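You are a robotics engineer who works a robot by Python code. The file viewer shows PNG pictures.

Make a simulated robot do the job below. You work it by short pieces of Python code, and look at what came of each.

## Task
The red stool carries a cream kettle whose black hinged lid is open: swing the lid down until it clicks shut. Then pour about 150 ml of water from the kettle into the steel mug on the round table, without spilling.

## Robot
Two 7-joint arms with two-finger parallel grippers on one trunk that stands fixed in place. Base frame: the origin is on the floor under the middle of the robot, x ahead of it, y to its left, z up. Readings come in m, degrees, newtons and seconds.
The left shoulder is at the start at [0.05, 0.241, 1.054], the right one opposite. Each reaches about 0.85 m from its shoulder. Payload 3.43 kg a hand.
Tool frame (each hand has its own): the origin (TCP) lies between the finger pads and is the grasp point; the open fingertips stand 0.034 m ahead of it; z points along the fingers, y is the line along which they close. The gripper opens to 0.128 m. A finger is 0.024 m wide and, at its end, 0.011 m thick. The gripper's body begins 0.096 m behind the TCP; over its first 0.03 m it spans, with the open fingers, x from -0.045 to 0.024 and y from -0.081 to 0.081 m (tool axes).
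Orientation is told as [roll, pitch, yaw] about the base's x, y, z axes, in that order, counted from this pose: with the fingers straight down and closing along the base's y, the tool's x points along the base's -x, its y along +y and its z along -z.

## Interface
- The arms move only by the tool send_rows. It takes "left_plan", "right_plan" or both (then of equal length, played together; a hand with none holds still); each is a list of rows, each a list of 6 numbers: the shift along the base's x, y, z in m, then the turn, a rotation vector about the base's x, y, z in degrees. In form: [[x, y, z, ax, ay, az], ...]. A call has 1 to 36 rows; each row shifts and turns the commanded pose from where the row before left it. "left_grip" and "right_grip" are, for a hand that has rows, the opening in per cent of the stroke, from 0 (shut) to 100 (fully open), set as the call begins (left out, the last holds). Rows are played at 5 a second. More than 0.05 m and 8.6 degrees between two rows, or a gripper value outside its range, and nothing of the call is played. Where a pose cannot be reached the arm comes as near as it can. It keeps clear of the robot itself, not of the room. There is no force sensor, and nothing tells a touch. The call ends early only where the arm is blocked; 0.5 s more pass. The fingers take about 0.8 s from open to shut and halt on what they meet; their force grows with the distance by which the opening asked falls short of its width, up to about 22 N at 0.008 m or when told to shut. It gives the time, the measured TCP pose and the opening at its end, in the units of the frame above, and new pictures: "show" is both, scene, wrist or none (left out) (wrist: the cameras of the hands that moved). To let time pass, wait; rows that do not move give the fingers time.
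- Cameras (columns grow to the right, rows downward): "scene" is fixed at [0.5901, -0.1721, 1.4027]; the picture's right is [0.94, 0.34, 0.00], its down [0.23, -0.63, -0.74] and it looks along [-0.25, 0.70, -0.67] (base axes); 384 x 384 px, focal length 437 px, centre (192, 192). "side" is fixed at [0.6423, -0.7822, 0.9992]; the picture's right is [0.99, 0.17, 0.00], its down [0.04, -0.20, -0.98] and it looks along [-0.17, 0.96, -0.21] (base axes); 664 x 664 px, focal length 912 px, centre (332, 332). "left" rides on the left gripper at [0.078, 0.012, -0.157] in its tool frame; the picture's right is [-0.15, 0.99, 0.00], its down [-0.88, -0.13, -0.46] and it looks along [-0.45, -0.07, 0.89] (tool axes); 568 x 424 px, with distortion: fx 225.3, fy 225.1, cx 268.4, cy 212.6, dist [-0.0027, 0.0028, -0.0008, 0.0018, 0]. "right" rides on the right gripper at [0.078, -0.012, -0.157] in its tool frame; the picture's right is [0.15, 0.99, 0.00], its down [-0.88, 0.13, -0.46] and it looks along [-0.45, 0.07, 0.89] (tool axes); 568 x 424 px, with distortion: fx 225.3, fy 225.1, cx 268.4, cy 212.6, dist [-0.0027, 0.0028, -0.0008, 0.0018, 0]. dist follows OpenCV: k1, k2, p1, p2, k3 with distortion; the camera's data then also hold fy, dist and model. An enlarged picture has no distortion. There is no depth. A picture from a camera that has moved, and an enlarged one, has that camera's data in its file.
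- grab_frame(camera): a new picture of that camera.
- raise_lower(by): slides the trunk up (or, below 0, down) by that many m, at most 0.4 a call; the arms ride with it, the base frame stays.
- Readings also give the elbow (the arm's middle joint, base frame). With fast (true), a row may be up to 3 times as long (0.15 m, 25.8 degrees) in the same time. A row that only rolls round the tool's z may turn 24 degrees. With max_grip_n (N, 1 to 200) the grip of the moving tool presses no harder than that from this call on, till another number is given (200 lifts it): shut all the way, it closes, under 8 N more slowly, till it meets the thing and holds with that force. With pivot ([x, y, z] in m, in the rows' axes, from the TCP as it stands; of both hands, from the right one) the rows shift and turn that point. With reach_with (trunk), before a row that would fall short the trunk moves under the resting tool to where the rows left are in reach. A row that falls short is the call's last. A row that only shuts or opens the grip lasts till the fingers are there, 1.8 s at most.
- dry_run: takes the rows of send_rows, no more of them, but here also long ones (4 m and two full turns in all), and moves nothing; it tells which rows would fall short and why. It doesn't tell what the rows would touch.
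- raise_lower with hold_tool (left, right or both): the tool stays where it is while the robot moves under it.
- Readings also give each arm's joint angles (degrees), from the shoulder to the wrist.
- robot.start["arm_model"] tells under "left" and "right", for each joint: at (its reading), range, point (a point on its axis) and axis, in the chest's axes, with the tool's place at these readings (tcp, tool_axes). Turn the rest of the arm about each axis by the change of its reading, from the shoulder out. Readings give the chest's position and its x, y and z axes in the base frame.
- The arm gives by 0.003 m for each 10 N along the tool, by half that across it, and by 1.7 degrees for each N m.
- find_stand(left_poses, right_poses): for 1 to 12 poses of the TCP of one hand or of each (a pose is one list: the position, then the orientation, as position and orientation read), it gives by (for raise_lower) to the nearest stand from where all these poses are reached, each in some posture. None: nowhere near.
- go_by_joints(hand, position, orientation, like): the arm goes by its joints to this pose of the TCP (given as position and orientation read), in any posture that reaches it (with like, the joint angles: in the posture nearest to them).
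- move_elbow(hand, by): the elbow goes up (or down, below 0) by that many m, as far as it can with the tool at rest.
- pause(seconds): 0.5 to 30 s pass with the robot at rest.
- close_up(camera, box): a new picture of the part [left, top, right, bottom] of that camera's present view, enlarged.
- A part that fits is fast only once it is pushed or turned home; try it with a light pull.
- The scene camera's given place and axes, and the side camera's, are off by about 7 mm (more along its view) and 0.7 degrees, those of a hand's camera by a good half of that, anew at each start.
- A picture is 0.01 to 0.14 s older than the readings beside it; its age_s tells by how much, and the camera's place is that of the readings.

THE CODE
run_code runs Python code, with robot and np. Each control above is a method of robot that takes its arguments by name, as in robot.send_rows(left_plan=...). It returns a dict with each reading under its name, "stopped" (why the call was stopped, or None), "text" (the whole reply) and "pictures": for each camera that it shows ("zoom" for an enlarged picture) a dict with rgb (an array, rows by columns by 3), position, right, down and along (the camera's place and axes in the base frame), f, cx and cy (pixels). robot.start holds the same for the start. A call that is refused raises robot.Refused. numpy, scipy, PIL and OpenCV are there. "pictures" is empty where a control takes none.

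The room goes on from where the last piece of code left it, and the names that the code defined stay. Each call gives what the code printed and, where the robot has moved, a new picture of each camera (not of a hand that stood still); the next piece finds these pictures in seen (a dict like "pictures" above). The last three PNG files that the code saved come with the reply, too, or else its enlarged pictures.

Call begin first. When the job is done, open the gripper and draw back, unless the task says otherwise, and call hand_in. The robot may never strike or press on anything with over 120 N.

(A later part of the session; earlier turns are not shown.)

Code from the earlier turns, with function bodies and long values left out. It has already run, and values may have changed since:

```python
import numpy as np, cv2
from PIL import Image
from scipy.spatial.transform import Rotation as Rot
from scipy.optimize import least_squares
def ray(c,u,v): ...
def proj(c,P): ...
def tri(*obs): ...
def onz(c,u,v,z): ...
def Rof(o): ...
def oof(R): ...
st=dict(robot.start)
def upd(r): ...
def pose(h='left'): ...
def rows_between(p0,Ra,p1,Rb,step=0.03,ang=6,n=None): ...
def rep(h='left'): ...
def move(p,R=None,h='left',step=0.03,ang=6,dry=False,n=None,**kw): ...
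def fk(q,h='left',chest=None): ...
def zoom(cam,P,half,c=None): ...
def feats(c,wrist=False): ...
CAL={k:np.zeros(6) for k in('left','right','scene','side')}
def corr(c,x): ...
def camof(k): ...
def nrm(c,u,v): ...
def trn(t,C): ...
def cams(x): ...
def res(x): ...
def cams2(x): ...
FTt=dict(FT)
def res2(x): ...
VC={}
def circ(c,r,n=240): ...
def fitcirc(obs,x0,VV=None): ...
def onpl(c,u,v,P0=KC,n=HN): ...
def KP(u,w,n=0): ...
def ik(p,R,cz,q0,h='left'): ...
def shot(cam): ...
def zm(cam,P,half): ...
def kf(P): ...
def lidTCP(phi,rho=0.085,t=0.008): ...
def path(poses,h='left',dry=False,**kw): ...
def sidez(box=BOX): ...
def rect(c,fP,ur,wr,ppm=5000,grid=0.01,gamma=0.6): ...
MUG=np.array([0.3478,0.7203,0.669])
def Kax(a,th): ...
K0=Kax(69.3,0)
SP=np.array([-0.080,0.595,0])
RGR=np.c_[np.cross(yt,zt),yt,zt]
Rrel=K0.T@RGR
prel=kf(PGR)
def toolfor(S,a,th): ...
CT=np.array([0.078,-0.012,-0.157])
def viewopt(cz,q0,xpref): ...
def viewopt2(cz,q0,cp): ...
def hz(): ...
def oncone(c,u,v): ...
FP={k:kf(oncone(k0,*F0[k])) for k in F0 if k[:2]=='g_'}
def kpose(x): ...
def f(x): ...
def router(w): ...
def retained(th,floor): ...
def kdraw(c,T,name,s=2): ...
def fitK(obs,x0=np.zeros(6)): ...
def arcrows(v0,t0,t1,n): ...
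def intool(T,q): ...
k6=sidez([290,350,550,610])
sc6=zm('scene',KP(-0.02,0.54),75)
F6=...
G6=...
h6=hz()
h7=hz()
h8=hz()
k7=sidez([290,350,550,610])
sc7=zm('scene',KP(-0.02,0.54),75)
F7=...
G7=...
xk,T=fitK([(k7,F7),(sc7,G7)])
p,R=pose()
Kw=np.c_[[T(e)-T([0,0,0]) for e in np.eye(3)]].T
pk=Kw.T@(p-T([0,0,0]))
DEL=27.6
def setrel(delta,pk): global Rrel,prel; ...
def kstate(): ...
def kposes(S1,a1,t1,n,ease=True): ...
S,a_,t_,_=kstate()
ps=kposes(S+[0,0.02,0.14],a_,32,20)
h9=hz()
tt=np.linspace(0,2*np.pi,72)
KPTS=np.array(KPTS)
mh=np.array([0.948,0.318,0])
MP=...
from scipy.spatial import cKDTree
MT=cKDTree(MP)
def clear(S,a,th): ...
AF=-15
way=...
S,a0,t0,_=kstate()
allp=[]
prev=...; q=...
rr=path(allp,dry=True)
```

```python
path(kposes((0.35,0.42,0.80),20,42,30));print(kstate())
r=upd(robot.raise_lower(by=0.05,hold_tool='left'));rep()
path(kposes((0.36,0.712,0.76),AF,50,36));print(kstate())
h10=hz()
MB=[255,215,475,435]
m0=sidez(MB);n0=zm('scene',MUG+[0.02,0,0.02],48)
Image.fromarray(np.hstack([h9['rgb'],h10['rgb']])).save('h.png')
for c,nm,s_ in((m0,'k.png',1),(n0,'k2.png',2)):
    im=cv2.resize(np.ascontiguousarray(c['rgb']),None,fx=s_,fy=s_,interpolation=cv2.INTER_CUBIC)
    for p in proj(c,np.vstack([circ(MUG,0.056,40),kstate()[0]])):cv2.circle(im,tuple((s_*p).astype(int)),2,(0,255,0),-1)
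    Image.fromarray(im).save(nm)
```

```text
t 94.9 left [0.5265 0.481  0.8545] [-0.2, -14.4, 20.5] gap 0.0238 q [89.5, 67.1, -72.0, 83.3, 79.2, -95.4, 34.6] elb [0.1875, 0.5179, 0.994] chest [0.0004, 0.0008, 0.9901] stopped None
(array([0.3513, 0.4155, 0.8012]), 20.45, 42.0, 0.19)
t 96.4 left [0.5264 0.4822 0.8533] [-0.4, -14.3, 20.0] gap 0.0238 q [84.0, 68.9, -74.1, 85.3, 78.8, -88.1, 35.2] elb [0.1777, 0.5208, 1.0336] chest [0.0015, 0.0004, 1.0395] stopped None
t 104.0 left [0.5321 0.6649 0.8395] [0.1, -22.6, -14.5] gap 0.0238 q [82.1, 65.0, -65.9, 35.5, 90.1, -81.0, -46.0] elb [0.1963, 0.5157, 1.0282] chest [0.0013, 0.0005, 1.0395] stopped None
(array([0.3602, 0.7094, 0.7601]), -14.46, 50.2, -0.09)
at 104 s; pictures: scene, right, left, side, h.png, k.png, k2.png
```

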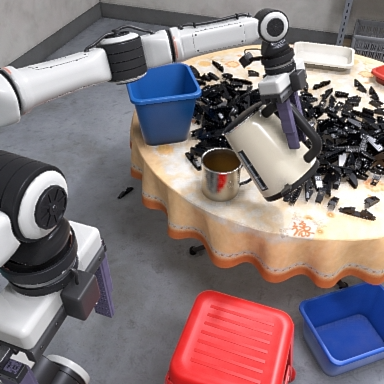

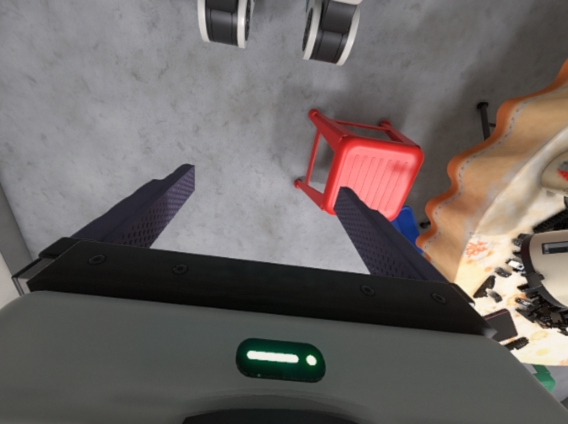

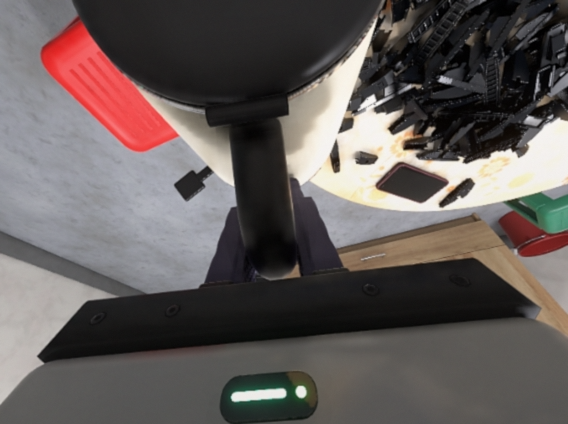

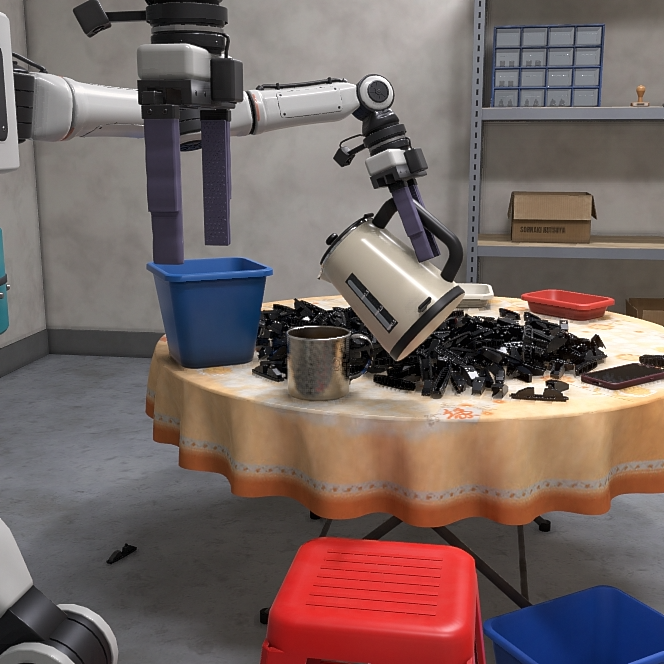

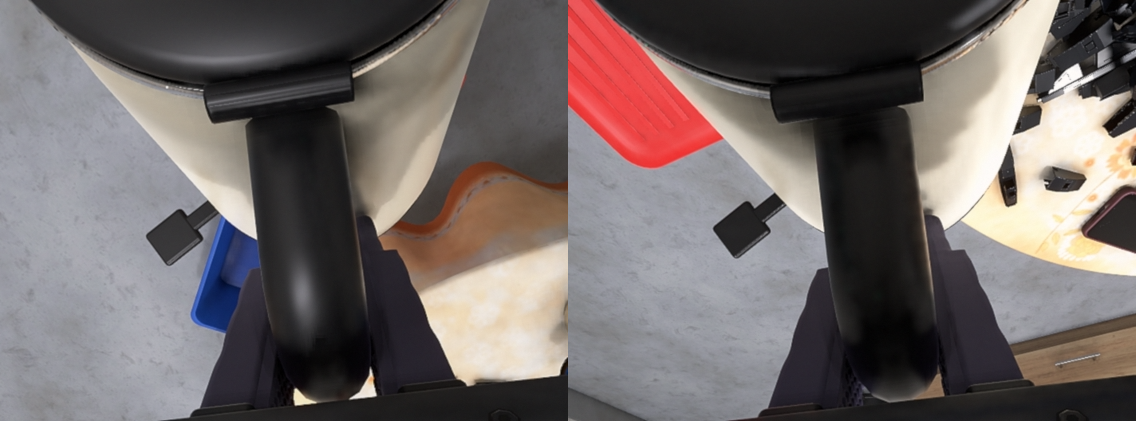

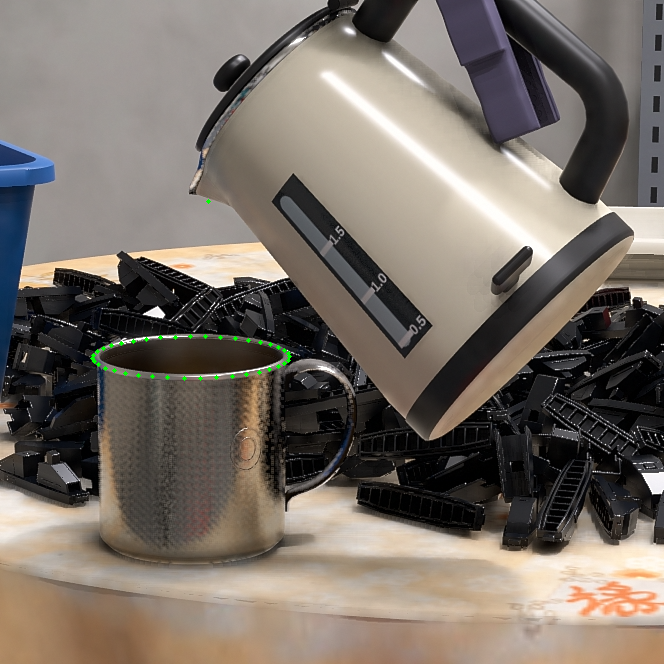

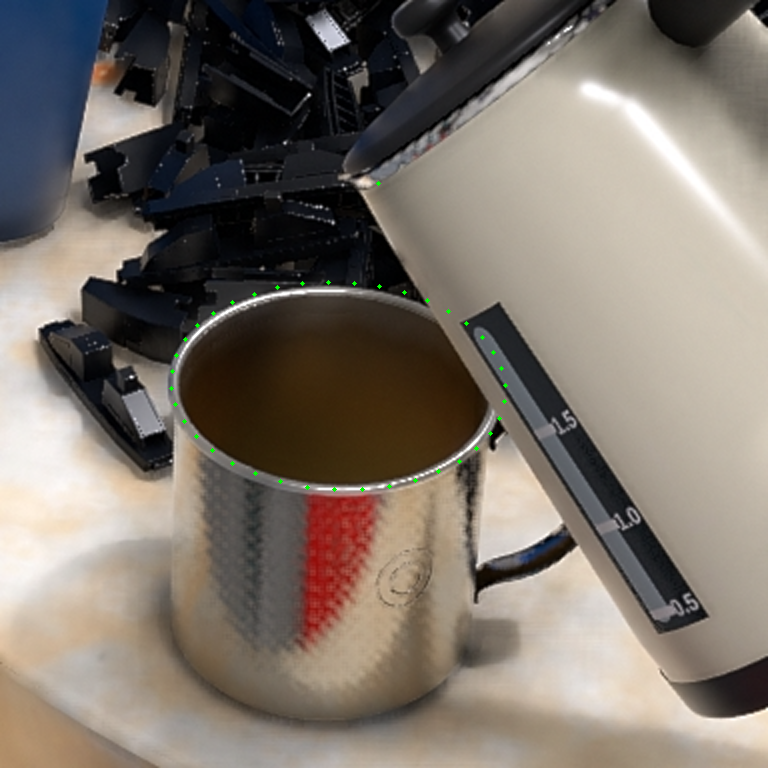

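```python
def fitW(obs):
    S,a,th,_=kstate()
    def TT(x):
        K=Kax(a+x[3],th+x[4]);K=Rot.from_rotvec(np.radians(x[5])*Kax(a,0)[:,0]).as_matrix()@K
        return lambda q:S+x[:3]+K@(np.array(q)-SP)
    def f(x):
        T=TT(x);return np.r_[np.concatenate([(proj(c,T(FP[k]))[0]-F[k])/c['f']*1200 for c,F in obs for k in F]),x[3]/1,x[5]/1]
    s=least_squares(f,np.zeros(6));print('dS',s.x[:3].round(4),'dyaw,dtilt,droll',s.x[3:].round(2),'rms',s.fun.std().round(2),'S',(S+s.x[:3]).round(4),'tilt',round(th+s.x[4],2));return s.x
print(tri((m0,189,194),(n0,169,89)),kstate())
Fm={'spout':(189,194),'g_tl':(272,202),'g_tr':(294,174),'g_bl':(405,359),'g_br':(434,325),'knob':(228,70),'sw':(514,267)}
Gm={'spout':(169,89),'g_tl':(230,161),'g_tr':(249.5,150.5),'g_bl':(329.5,317),'g_br':(354.5,308)}
xf=fitW([(m0,Fm),(n0,Gm)])
qr,Pr,Qr=viewopt2(1.04,np.array(st['right_joint angles']),np.array([0.31,0.28,1.19]))
pr,Rr=pose('right');RHOME=(pr-np.array(st['chest position']),Rr)
rr=move(Pr,Qr,h='right',dry=True)
```

```text
(array([0.3502, 0.7002, 0.7658]), [0.0007, 0.0007]) (array([0.3602, 0.7094, 0.7601]), -14.46, 50.2, -0.09)
dS [-0.0121 -0.0004  0.0024] dyaw,dtilt,droll [ 1.01 -1.57 -0.98] rms 1.85 S [0.3481 0.709  0.7625] tilt 48.63
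1.04 [121. -18. -90.  68. -61.  54. -13.] cam [0.31  0.279 1.19 ] el 52.2 dist 0.72 tcp [0.345 0.316 1.022] [ 11.  36. -76.] elb [ 0.3  -0.13  1.19] dt [-0. -0.  1.]
right hand would fall short: row 15 (row 15: the arm would meet the robot's body; short by 0.02 m and 5.0 degrees; the last pose is in reach with the trunk moved by 0.1 m; with reach_with the robot looks for a place from which the rows are in reach)
at 104 s; pictures: scene, side
```

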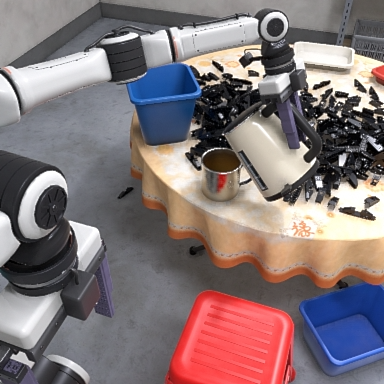

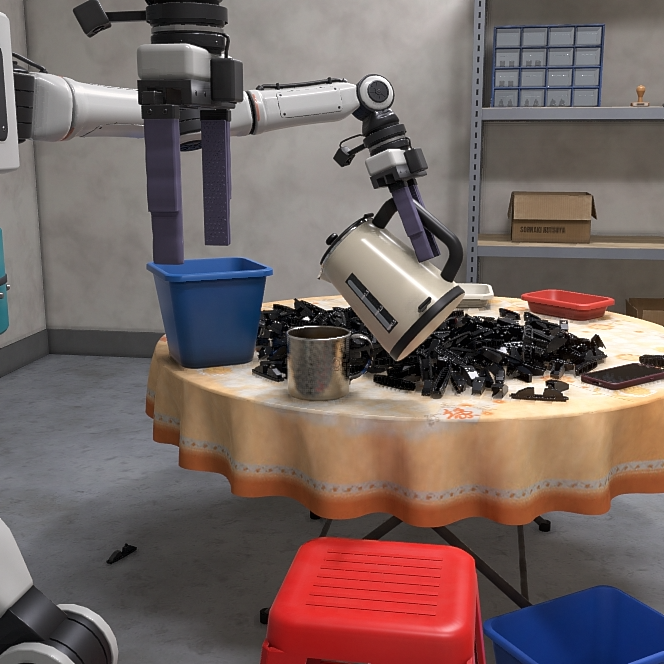

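```python
qr,Pr,Qr=viewopt2(1.04,np.array(st['right_joint angles']),np.array([0.325,0.24,1.19]))
rr=move(Pr,Qr,h='right',dry=True)
if 'every row' in rr['text']:
    r=move(Pr,Qr,h='right',step=0.02,ang=5)
    rep()
    w0=zm('right',MUG-[0,0,0.01],36)
```

```text
1.04 [114. -18. -84.  57. -63.  62. -62.] cam [0.325 0.24  1.19 ] el 49.9 dist 0.75 tcp [0.397 0.308 1.045] [ 34.  23. -33.] elb [ 0.31 -0.13  1.16] dt [ 0. -0.  1.]
right hand would fall short: row 11 (row 11: the arm would meet the robot's body; short by 0.012 m and 2.0 degrees; the last pose is in reach with the trunk moved by 0.05 m; with reach_with the robot looks for a place from which the rows are in reach)
at 104 s; pictures: scene, side
```

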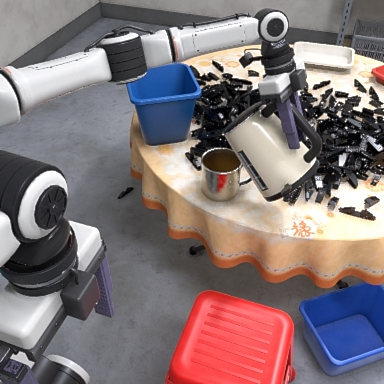

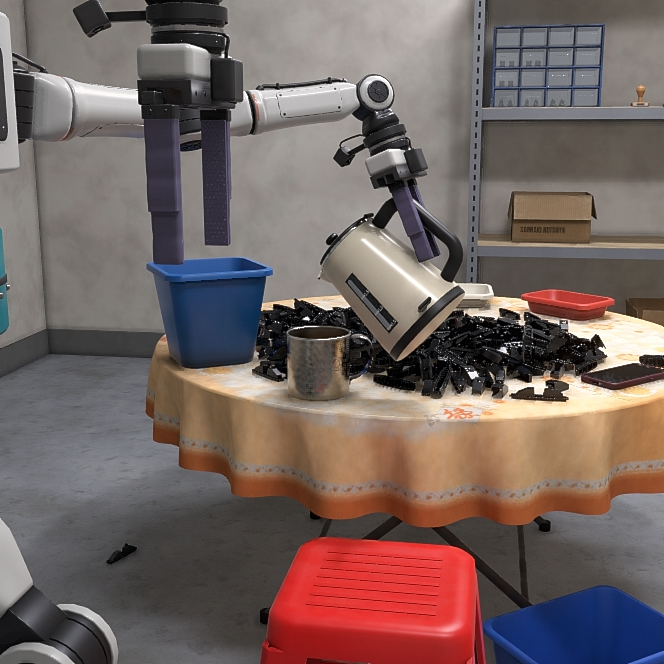

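```python
for cp,o in [((0.33,0.26,1.21),[0,36,-92]),((0.33,0.24,1.22),[0,36,-92]),((0.33,0.22,1.24),[0,36,-92]),((0.33,0.20,1.25),[0,36,-92])]:
    Qr=Rof(o);Pr=np.array(cp)-Qr@CT
    print(cp,Pr.round(3),ik(Pr,Qr,1.04,np.array([125,-10,-90,70,-55,55,0.]),'right'))
    rr=move(Pr,Qr,h='right',dry=True)
    if 'every row' in rr['text']:break
if 'every row' in rr['text']:
    r=move(Pr,Qr,h='right',step=0.02,ang=5)
    rep()
    w0=zm('right',MUG-[0,0,0.01],36)
```

```text
(0.33, 0.26, 1.21) [0.343 0.289 1.037] (array([123., -14., -90.,  71., -55.,  57.,  -3.]), 0.0)
every row is in reach
t 109.1 right [0.342  0.2872 1.0381] [0.1, 35.6, -92.0] gap 0.128 q [123.6, -13.5, -90.2, 71.4, -55.0, 57.0, -2.7] elb [0.2953, -0.1492, 1.2047] chest [0.0003, 0.0018, 1.0402] stopped None
t 109.1 left [0.532  0.6651 0.8394] [0.1, -22.6, -14.5] gap 0.0238 q [81.9, 65.0, -65.9, 35.5, 90.2, -80.9, -46.0] elb [0.1975, 0.5111, 1.0308] chest [0.0003, 0.0018, 1.0402] stopped None
at 109 s; pictures: scene, right, side, 182_zoom.png
```

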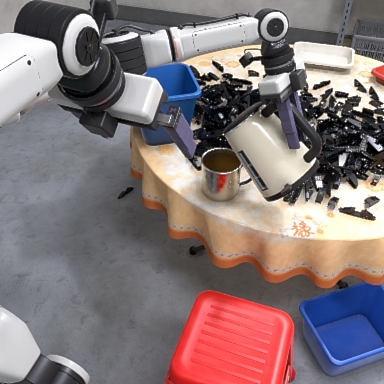

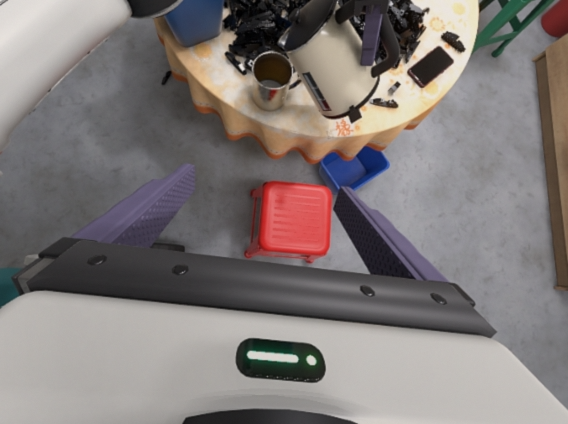

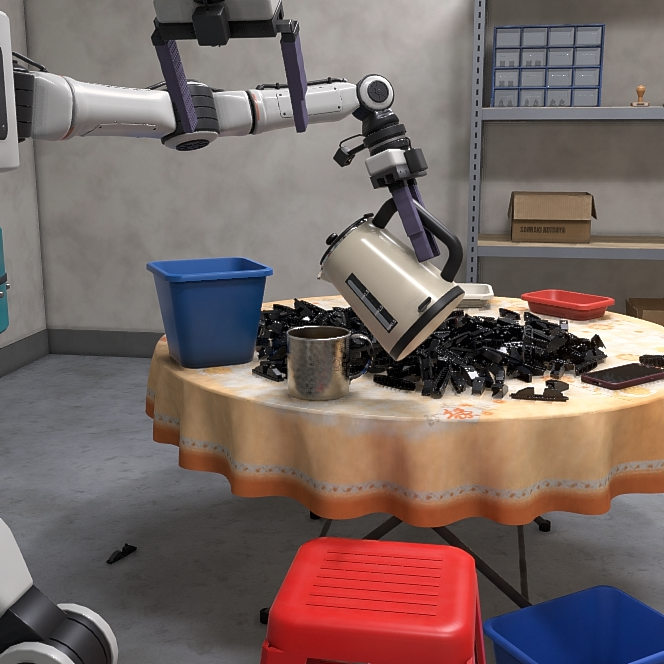

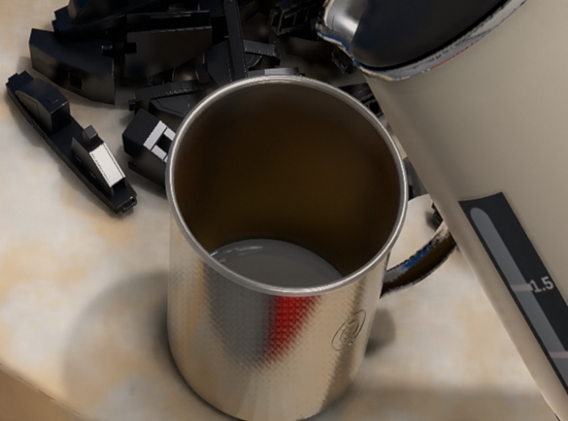

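```python
print('disc from above',fitcirc({'l4z':[(145,190),(337,175),(240,82),(235,296),(175,112),(305,110),(305,262),(170,260)],'l0m':[(270,160),(262,205),(230,252),(262,137)]},[0.347,0.72,0.568,0.052]))
print('inner rim',fitcirc({'l4z':[(130,205),(394,185),(268,51),(255,338)],'Z4':[(100,160),(437,155),(270,123),(270,188)],'Z5':[(83,118),(271,125),(177,67),(177,180)]},[0.347,0.72,0.669,0.052]))
RB=[236,28,318,112]
def rz(box=[244,44,302,100]): return corr(robot.close_up(camera='right',box=box)['pictures']['zoom'],CAL['right'])
w0=rz()
im=cv2.resize(np.ascontiguousarray(w0['rgb']),None,fx=2,fy=2,interpolation=cv2.INTER_CUBIC);im=(255*(im/255.)**0.65).astype(np.uint8)
for p in proj(w0,np.vstack([circ(MUG,0.056,40),circ([MUG[0],MUG[1],0.566],0.052,40)])):cv2.circle(im,tuple((2*p).astype(int)),2,(0,255,0),-1)
Image.fromarray(im).save('w.png');print(w0['f'])
im=cv2.resize(np.ascontiguousarray(VC['l4z']['rgb']),None,fx=2,fy=2,interpolation=cv2.INTER_CUBIC);Image.fromarray((255*(im/255.)**0.65).astype(np.uint8)).save('w2.png')
```

```text
disc from above (array([0.3488, 0.7204, 0.5675, 0.0516]), array([0.5, 0.6, 0.8, 1.2, 1. , 1. , 0.5, 1.5, 0.5, 0.3, 0.4, 1.1]))
inner rim (array([0.3478, 0.7195, 0.6692, 0.0525]), array([0.1, 1.2, 0.2, 1. , 0.5, 0.1, 0.5, 1.5, 0.9, 0.9, 2.2, 0.1]))
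1692.1
at 109 s; pictures: w.png, w2.png
```

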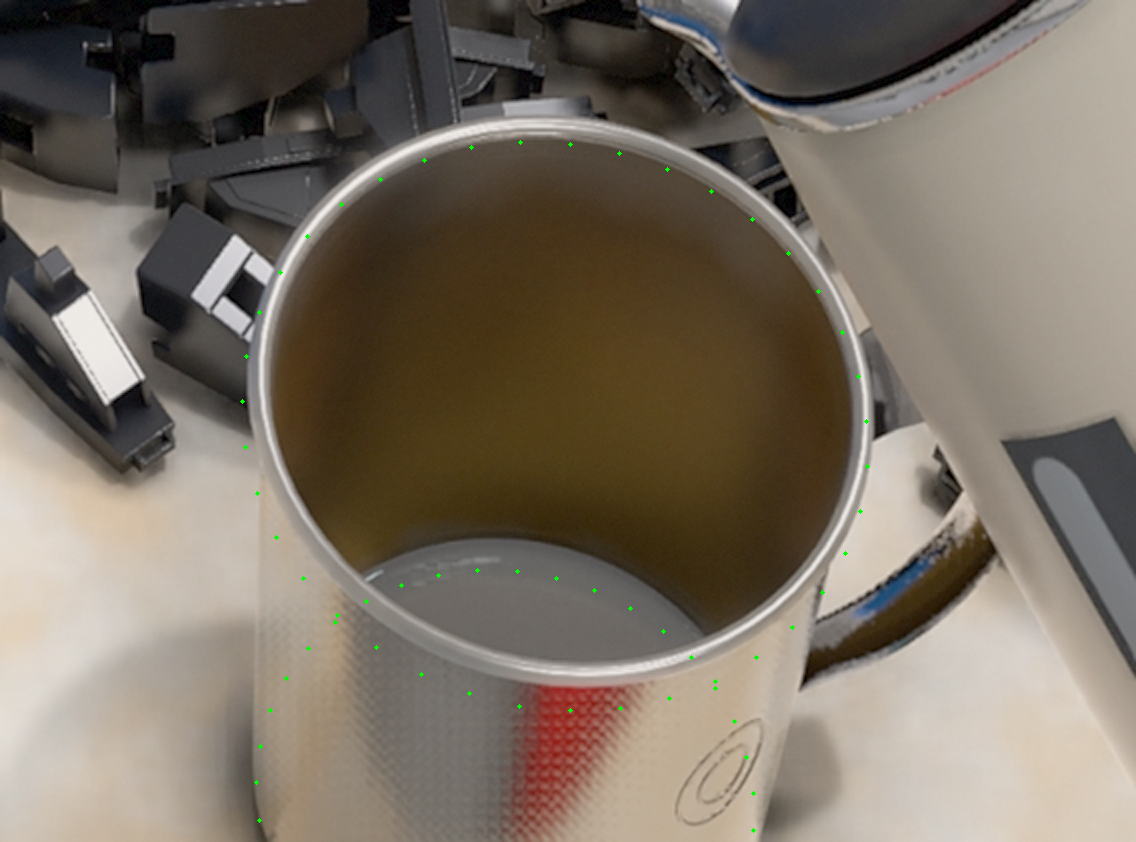

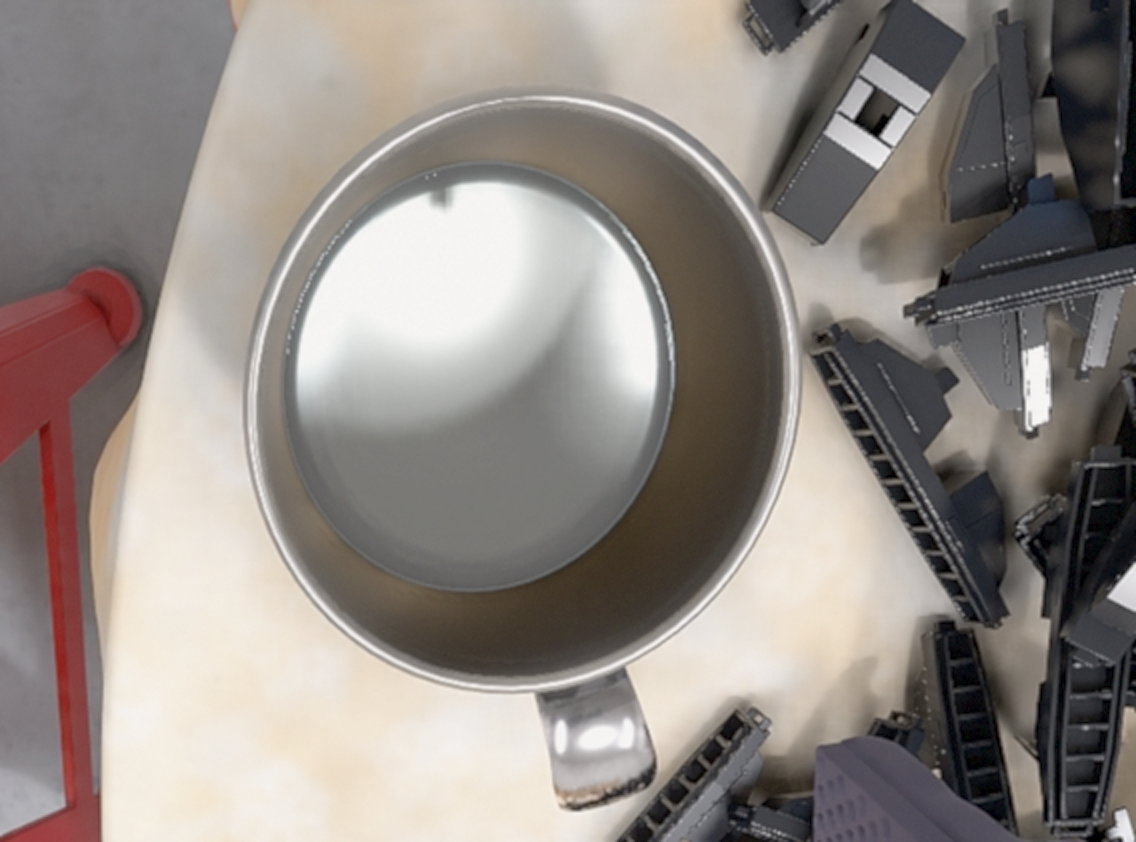

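```python
rimpts=np.array([(248,380),(540,117),(874,410),(570,687),(330,185),(775,212),(790,603),(335,585)])/2
def f(x):
    c=corr(w0,np.r_[x[:2],0,0,0,x[2]]);uv=proj(c,circ(MUG-[0,0,0.001],0.0562,3000))
    return np.array([np.min(np.linalg.norm(uv-p,axis=1)) for p in rimpts[:4]]+[x[2]/0.01])
s=least_squares(f,[0.005,0.001,0],x_scale=0.001);print(s.x,s.fun.round(1))
W0=corr(w0,np.r_[s.x[:2],0,0,0,s.x[2]])
print([round(float(np.min(np.linalg.norm(proj(W0,circ(MUG-[0,0,0.001],0.0562,3000))-p,axis=1))),1) for p in rimpts])
def gray(c): return cv2.cvtColor(np.ascontiguousarray(c['rgb']),cv2.COLOR_RGB2GRAY).astype(np.float32)
def align(c,ref,box):
    l,t,r_,b=box;res=cv2.matchTemplate(gray(c),gray(ref)[t:b,l:r_],cv2.TM_CCOEFF_NORMED);_,mx,_,(x,y)=cv2.minMaxLoc(res)
    sub=lambda a,b,c:0.5*(a-c)/(a-2*b+c)
    dx=x-l+sub(*res[y,x-1:x+2]);dy=y-t+sub(*res[y-1:y+2,x])
    d=dict(ref);d['rgb']=c['rgb'];d['cx']=ref['cx']+dx;d['cy']=ref['cy']+dy;return d,(round(float(dx),2),round(float(dy),2),round(mx,2))
def wall(c,R_=0.052):
    v=MUG-c['position'];a0=np.arctan2(v[1],v[0])
    return rect(c,lambda U,W:np.c_[MUG[0]+R_*np.cos(a0-U/R_),MUG[1]+R_*np.sin(a0-U/R_),W],(-0.045,0.045),(0.555,0.61),6000,grid=0.005,gamma=0.55)
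def level(c):
    d,sh=align(c,W0,(20,110,160,300));print('shift',sh);return wall(d),d
wl0=wall(W0)
# update kettle-in-hand model from the last fit
def refit(x):
    global Rrel,prel
    S,a,th,_=kstate();p,R=pose();K=Kax(a,th+x[4]);S2=S+x[:3]
    Rrel=K.T@R;prel=K.T@(p-S2)+SP;print('refit',kstate())
refit(xf*np.array([1,1,1,0,1,0])+np.array([0,-0.002,0,0,0,0]))
SPT=np.array([0.364,0.716,0.0])
for z,th in((0.73,55),(0.705,59)): print(clear(SPT+[0,0,z],AF,th))
path(kposes(SPT+[0,0,0.725],AF,55,16));print(kstate())
m1=sidez(MB);w1=rz();h11=hz()
Image.fromarray(wl0).save('w.png');Image.fromarray(np.hstack([h10['rgb'],h11['rgb']])).save('h.png');Image.fromarray(m1['rgb']).save('k.png')
print('pred spout px',proj(m1,kstate()[0]))
```

```text
[-0.0099517  -0.00194464 -0.00526992] [ 0.1  0.6  0.1  0.6 -0.5]
[0.1, 0.6, 0.1, 0.6, 3.4, 1.6, 3.2, 0.2]
refit (array([0.348 , 0.7072, 0.7624]), -14.46, 48.63, -0.0)
(0.04, array([0.517, 0.675, 0.622]))
(0.025, array([0.524, 0.673, 0.608]))
t 112.7 left [0.5366 0.6743 0.8222] [0.3, -29.2, -15.3] gap 0.0238 q [75.8, 66.6, -62.0, 34.3, 96.7, -74.6, -51.7] elb [0.1877, 0.5186, 1.0174] chest [0.0003, 0.0019, 1.0402] stopped None
(array([0.363 , 0.7163, 0.724 ]), -15.16, 55.23, -0.17)
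pred spout px [[216.0787971  263.60726927]]
at 113 s; pictures: scene, left, side, w.png, h.png, k.png
```

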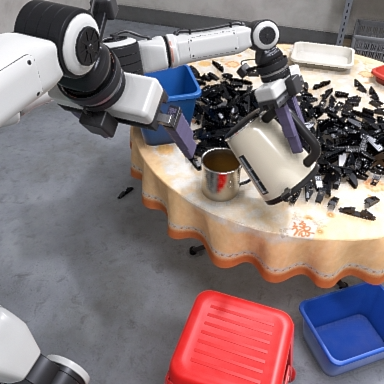

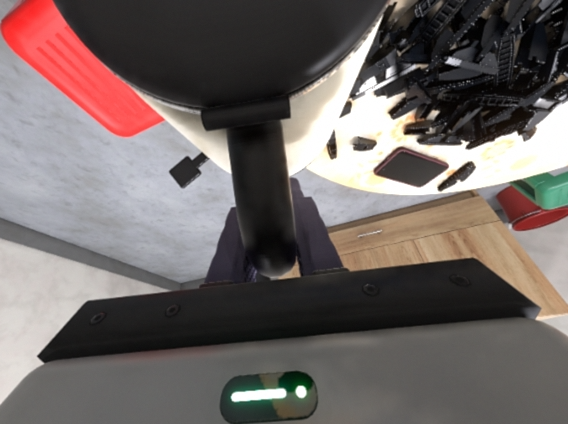

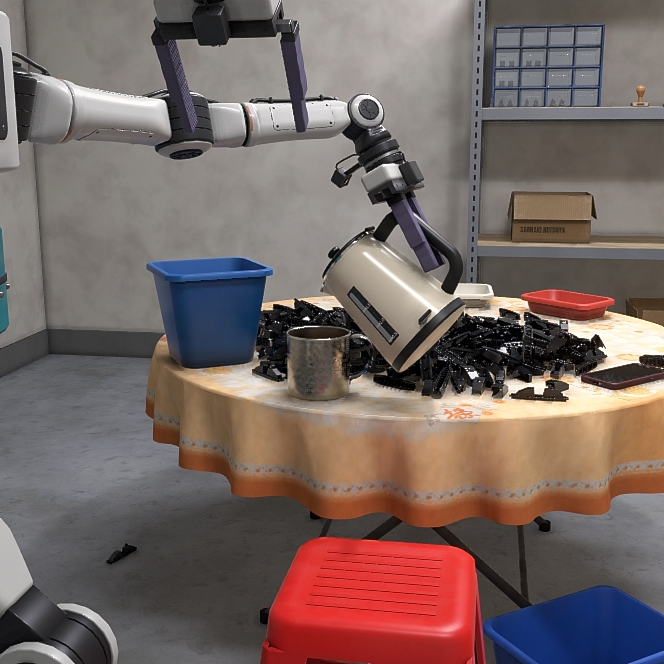

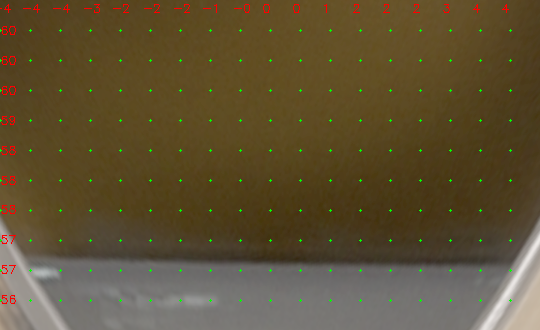

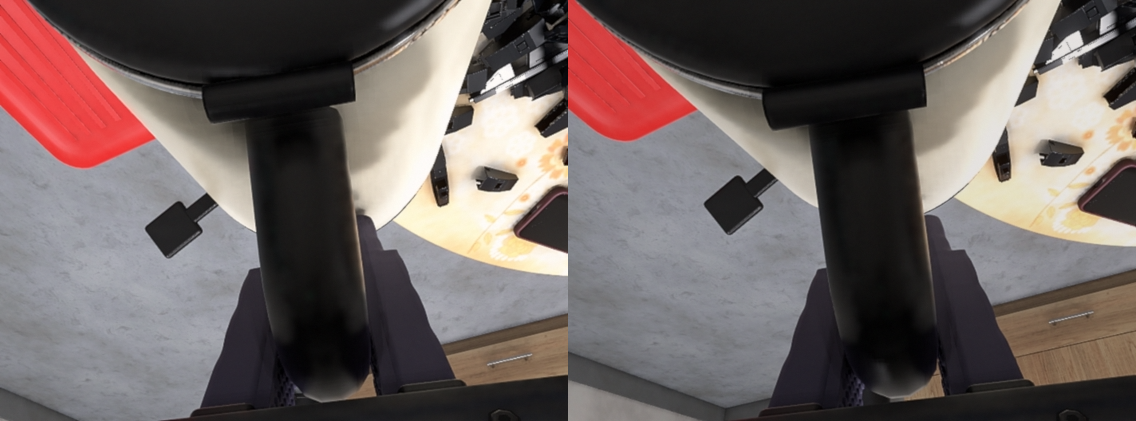

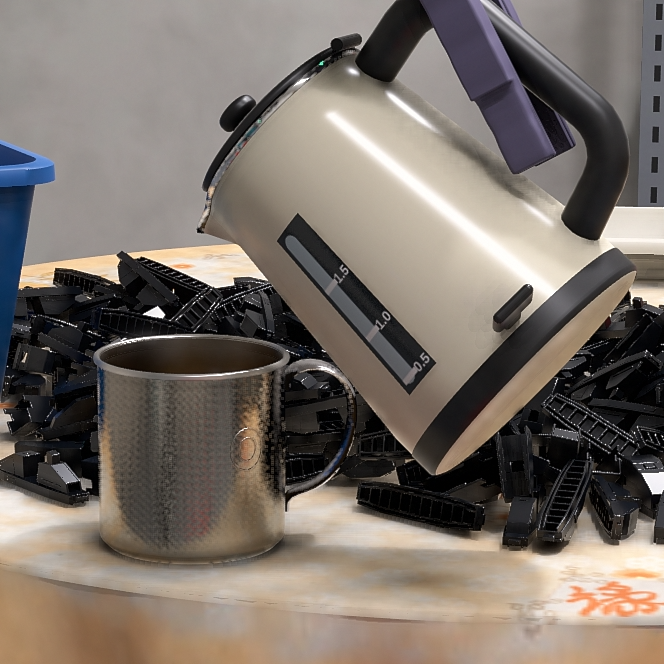

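```python
Fm={'spout':(197,233),'g_tl':(277,240),'g_tr':(298,213),'g_bl':(413,396),'g_br':(436,366),'knob':(234,109),'sw':(514,304)}
xf=fitW([(m1,Fm)])
PIN=np.array([0.1215,0.562,0]);setrel(27.4,pk);PINT=Rrel.T@(PIN-prel);print('pinch in tool',PINT)
def setdelta(d):
    global prel
    setrel(d,pk);prel=PIN-Rrel@PINT
def swpx(h):
    g=cv2.GaussianBlur(gray(h),(0,0),1.5);m=(g<75).astype(np.uint8);m[:,235:]=0;m[300:]=0
    m=cv2.morphologyEx(m,cv2.MORPH_OPEN,cv2.getStructuringElement(cv2.MORPH_ELLIPSE,(25,25)))
    n,lab,stt,cen=cv2.connectedComponentsWithStats(m)
    return [(c.round(1),s_[4]) for c,s_ in zip(cen[1:],stt[1:]) if 700<s_[4]<3000]
def swmodel(d,h):
    setdelta(d);c=corr(h,CAL['left']);A=np.c_[c['right'],c['down'],c['along']]
    cc=dict(h);cc.update(position=FTt['position'],right=FTt['right'],down=FTt['down'],along=FTt['along']);cc=corr(cc,CAL['left'])
    return proj(cc,Rrel.T@(FP['sw']-prel))[0].round(1)
for h in (h8,h10,h11):print(swpx(h))
for d in (27.4,25,22,20,16,12,8,4,0):print(d,swmodel(d,h11))
```

```text
dS [-0.0105  0.0007  0.0164] dyaw,dtilt,droll [ 0.75 -6.13 -0.6 ] rms 1.46 S [0.3525 0.717  0.7404] tilt 49.1
pinch in tool [ 0.00034145  0.         -0.05900593]
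[(array([216.4,  81. ]), np.int32(1010)), (array([173.9, 233.6]), np.int32(1303))]
[(array([173.7, 227.6]), np.int32(1587))]
[(array([165.8, 203.2]), np.int32(1795))]
27.4 [174.8 237.1]
25 [171.8 227.9]
22 [167.8 216.2]
20 [164.9 208.4]
16 [158.8 192.6]
12 [151.9 176.5]
8 [144.3 160.1]
4 [135.9 143.3]
0 [126.5 126. ]
at 113 s; pictures: none, as the robot has not moved
```

```python
DS=np.arange(-6,40,0.1);SWV=np.array([swmodel(d,h11) for d in DS])
def getdelta(prev):
    h=hz();ex=SWV[np.abs(DS-prev).argmin()]
    c=min(swpx(h),key=lambda t:np.linalg.norm(t[0]-ex))[0]
    d=float(np.interp(c[1]+3.0,SWV[:,1],DS));setdelta(d);return d,c,h
def turn(deg,n):
    p,R=pose();N=Kax(kstate()[1],0)[:,2]
    return upd(robot.send_rows(left_plan=[list(map(float,np.r_[0,0,0,N*deg/n]))]*n,pivot=list(map(float,R@PINT))))
dl,c,h=getdelta(20);print(dl,c,kstate())
for i in range(4):
    r=turn(4,6);dl,c,h=getdelta(dl-3);ks=kstate();print(round(dl,1),c,ks,st['left_orientation'],r['stopped'])
    if ks[2]>55 or r['stopped']:break
rep()
m2=sidez(MB)
```

```text
19.433333333333238 [165.5 203.2] (array([0.3562, 0.7235, 0.7441]), -15.15, 48.63, -0.26)
15.6 [160.5 188. ] (array([0.3548, 0.7242, 0.7452]), -15.19, 48.3, -0.17) [0.2, -32.7, -15.3] None
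11.2 [153.5 170.2] (array([0.3559, 0.7243, 0.7461]), -15.02, 48.08, -0.24) [0.3, -36.9, -15.2] None
6.3 [144.9 150.1] (array([0.3539, 0.7247, 0.749 ]), -15.04, 47.13, -0.3) [0.4, -40.8, -15.3] None
3.5 [135.3 138. ] (array([0.3557, 0.7234, 0.7446]), -14.93, 48.38, -0.07) [0.1, -44.9, -15.0] None
t 118.9 left [0.5493 0.6717 0.8317] [0.1, -44.9, -15.0] gap 0.0238 q [62.1, 73.6, -54.4, 43.3, 114.7, -61.8, -57.1] elb [0.1474, 0.5345, 1.0013] chest [0.0003, 0.0018, 1.0402] stopped None
at 119 s; pictures: scene, left, side, 196_zoom.png, 198_zoom.png, 199_zoom.png
```

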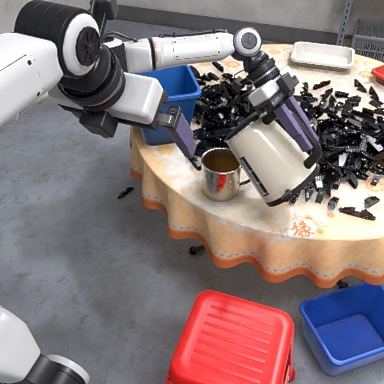

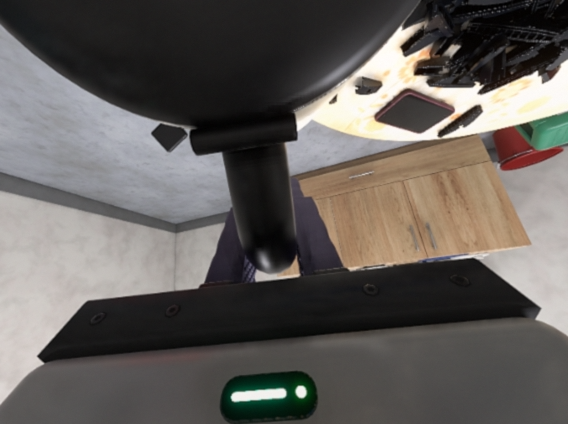

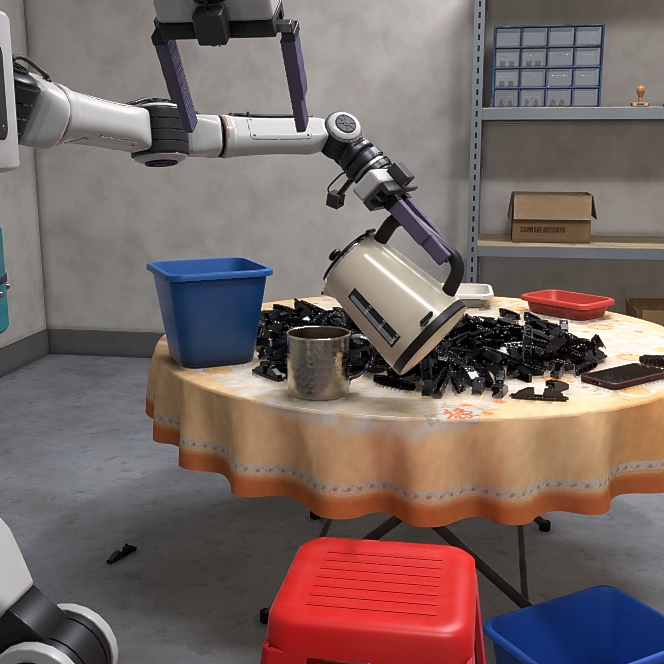

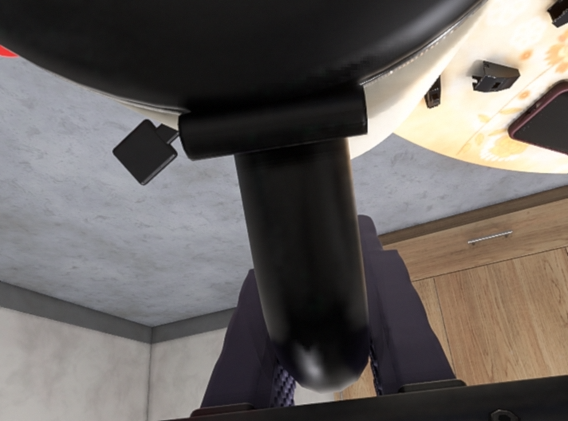

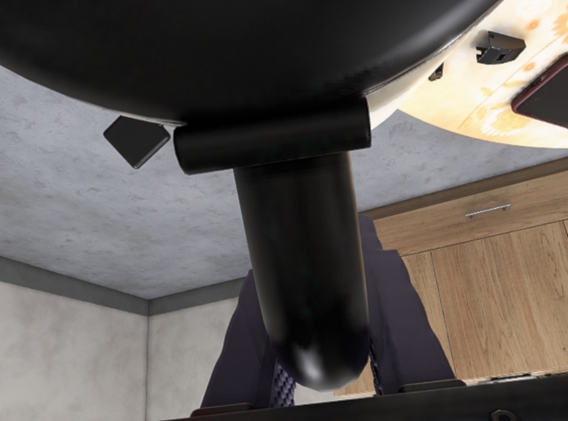

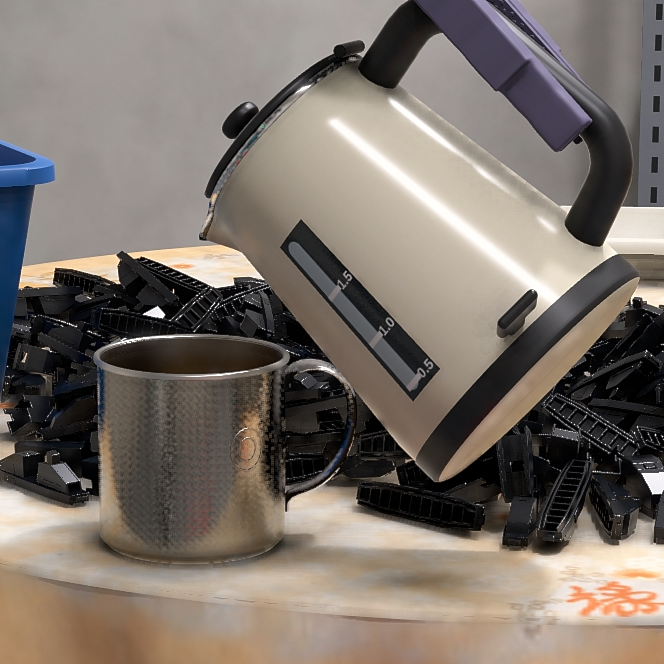

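```python
Fm={'spout':(200,239),'g_tl':(281,247),'g_tr':(301,220),'g_bl':(417,402),'g_br':(440,371),'knob':(236,116),'sw':(518,310)}
xf=fitW([(m2,Fm)]);refit(xf*np.array([1,0,1,0,1,0]));print(Rrel.round(3),prel)
RVIEW=(Pr-np.array([0,0,st['chest position'][2]]),Qr)
r=move(RHOME[0]+np.array(st['chest position']),RHOME[1],h='right',step=0.02,ang=5)
S,a_,t_,_=kstate()
path(kposes(S+[0.005,-0.02,0.05],a_,t_-3,14));print(kstate())
S,a_,t_,_=kstate()
ps=kposes((0.39,0.42,0.77),15,t_,30);rr=path(ps,dry=True)
if 'every row' in rr['text']: path(ps);print(kstate())
m3=sidez([280,150,560,430]);h12=hz()
```

```text
dS [-0.0025 -0.0014 -0.0087] dyaw,dtilt,droll [ 0.84  0.91 -0.4 ] rms 1.49 S [0.3532 0.722  0.7359] tilt 49.29
refit (array([0.3532, 0.7234, 0.7359]), -14.93, 49.29, -0.0)
[[-0.997  0.001 -0.077]
 [ 0.077  0.001 -0.997]
 [-0.001 -1.    -0.001]] [ 0.12487573  0.50371893 -0.00057381]
t 124.0 right [0.3726 0.0115 0.9291] [0.0, 0.3, -0.1] gap 0.128 q [111.8, 12.5, -90.8, 99.0, -68.1, 90.5, -93.4] elb [0.3347, -0.2878, 1.1524] chest [0.0003, 0.0019, 1.0398] stopped None
t 127.3 left [0.5595 0.6511 0.8731] [0.1, -42.1, -15.2] gap 0.0238 q [70.5, 73.7, -56.8, 48.4, 106.0, -66.5, -47.5] elb [0.1506, 0.5369, 1.0155] chest [0.0003, 0.0018, 1.0398] stopped None
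(array([0.3593, 0.7046, 0.7874]), -15.13, 46.49, -0.0)
every row is in reach
t 133.5 left [0.5905 0.472  0.8548] [0.2, -42.0, 14.7] gap 0.0238 q [72.7, 73.4, -70.8, 98.0, 57.0, -61.3, 45.1] elb [0.1517, 0.5331, 1.0159] chest [0.0004, 0.0015, 1.0404] stopped None
(array([0.3901, 0.4184, 0.7694]), 14.84, 46.39, -0.08)
at 134 s; pictures: scene, right, left, side, 205_zoom.png, 206_zoom.png
```

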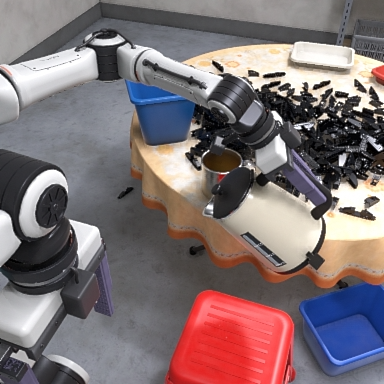

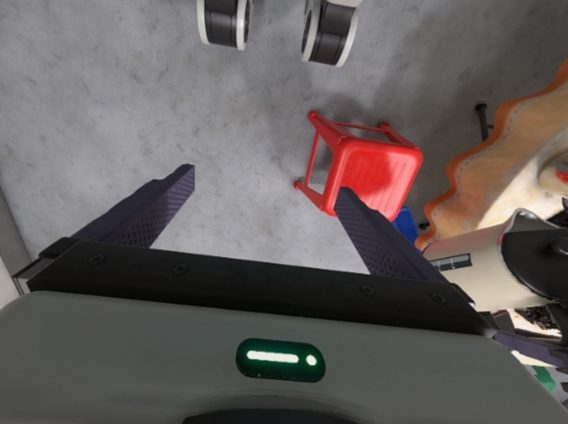

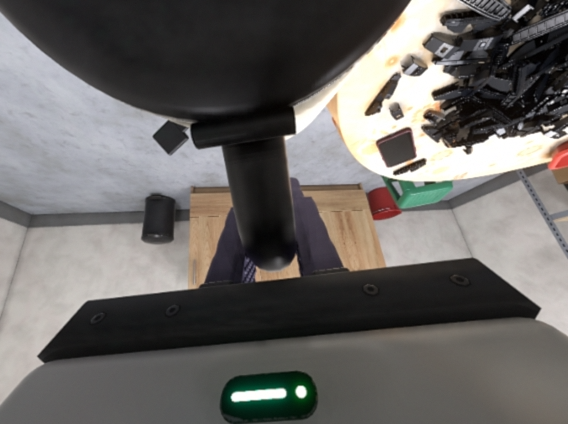

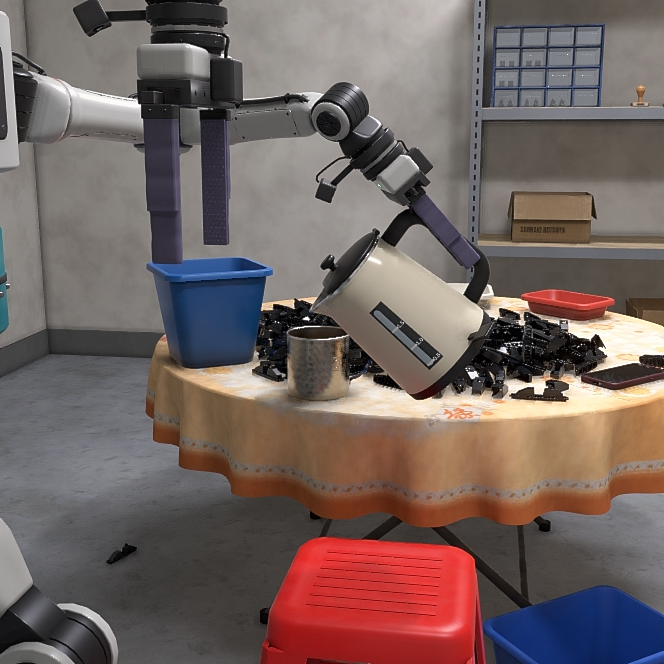

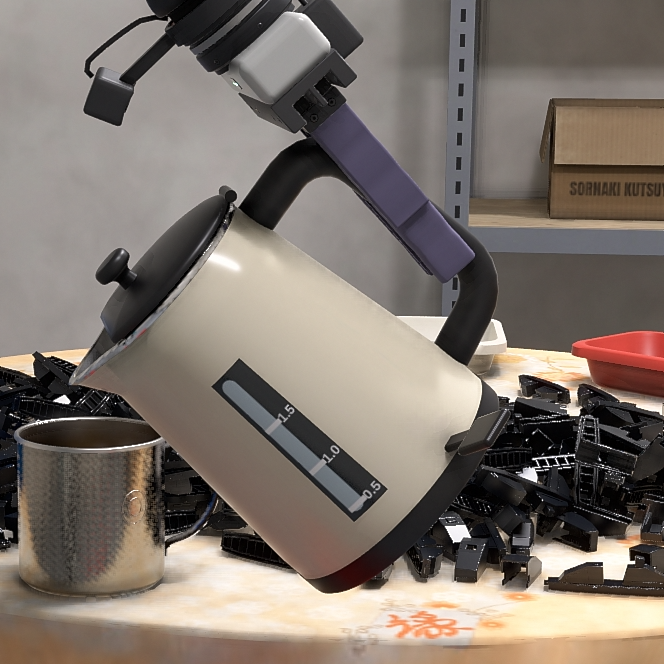

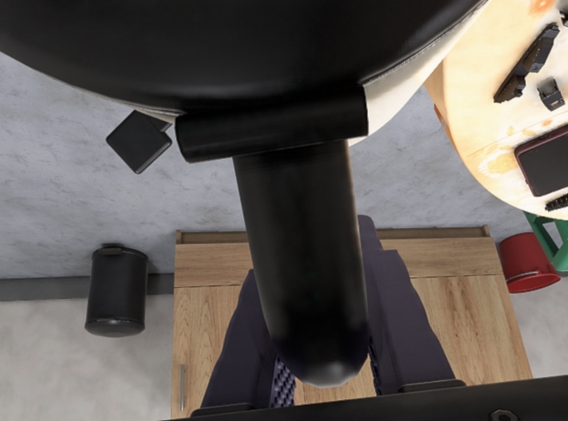

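```python
sc=shot('scene')
for uv in [(203,291),(250,301),(293,314),(181,335),(165,380),(290,365)]:print('stool',onz(sc,*uv,0.395))
for uv in [(101,55),(372,5),(135,228),(381,205),(145,243)]:print('stool l0z',onz(VC['l0z'],*uv,0.39))
dl=5.5
for i in range(3):
    r=turn(-8,9);dl,c,h=getdelta(min(dl+8,27));print(round(dl,1),c,kstate(),st['left_orientation'],r['stopped'])
r=turn(-6,8);dl,c,h=getdelta(27);print(round(dl,1),c,kstate(),st['left_orientation'],r['stopped'])
m3=sidez([280,150,560,430]);n3=zm('scene',kstate()[0]+[0.1,0.03,-0.02],70)
Image.fromarray(np.hstack([h8['rgb'],h['rgb']])).save('h.png');Image.fromarray(m3['rgb']).save('k.png');Image.fromarray(cv2.resize(n3['rgb'],None,fx=2,fy=2,interpolation=cv2.INTER_CUBIC)).save('k2.png')
```

```text
stool [0.3776 0.4878 0.395 ]
stool [0.506  0.5009 0.395 ]
stool [0.6211 0.501  0.395 ]
stool [0.3686 0.3453 0.395 ]
stool [0.3748 0.2267 0.395 ]
stool [0.6398 0.3616 0.395 ]
stool l0z [0.4061 0.2384 0.39  ]
stool l0z [0.3976 0.4996 0.39  ]
stool l0z [0.5943 0.2344 0.39  ]
stool l0z [0.6058 0.499  0.39  ]
stool l0z [0.6139 0.2416 0.39  ]
11.1 [153.  169.8] (array([0.3913, 0.4206, 0.7809]), 14.76, 44.78, -0.08) [0.1, -33.7, 14.7] None
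19.1 [166.4 202.1] (array([0.3903, 0.4192, 0.7791]), 14.94, 45.15, -0.09) [0.1, -26.0, 14.9] None
27.3 [176.6 233.7] (array([0.3926, 0.4208, 0.7783]), 14.73, 45.2, -0.1) [0.1, -17.9, 14.7] None
30.8 [181.  247.3] (array([0.3875, 0.4198, 0.7867]), 14.66, 42.75, -0.29) [0.3, -11.9, 14.6] None
at 142 s; pictures: scene, left, side, h.png, k.png, k2.png
```

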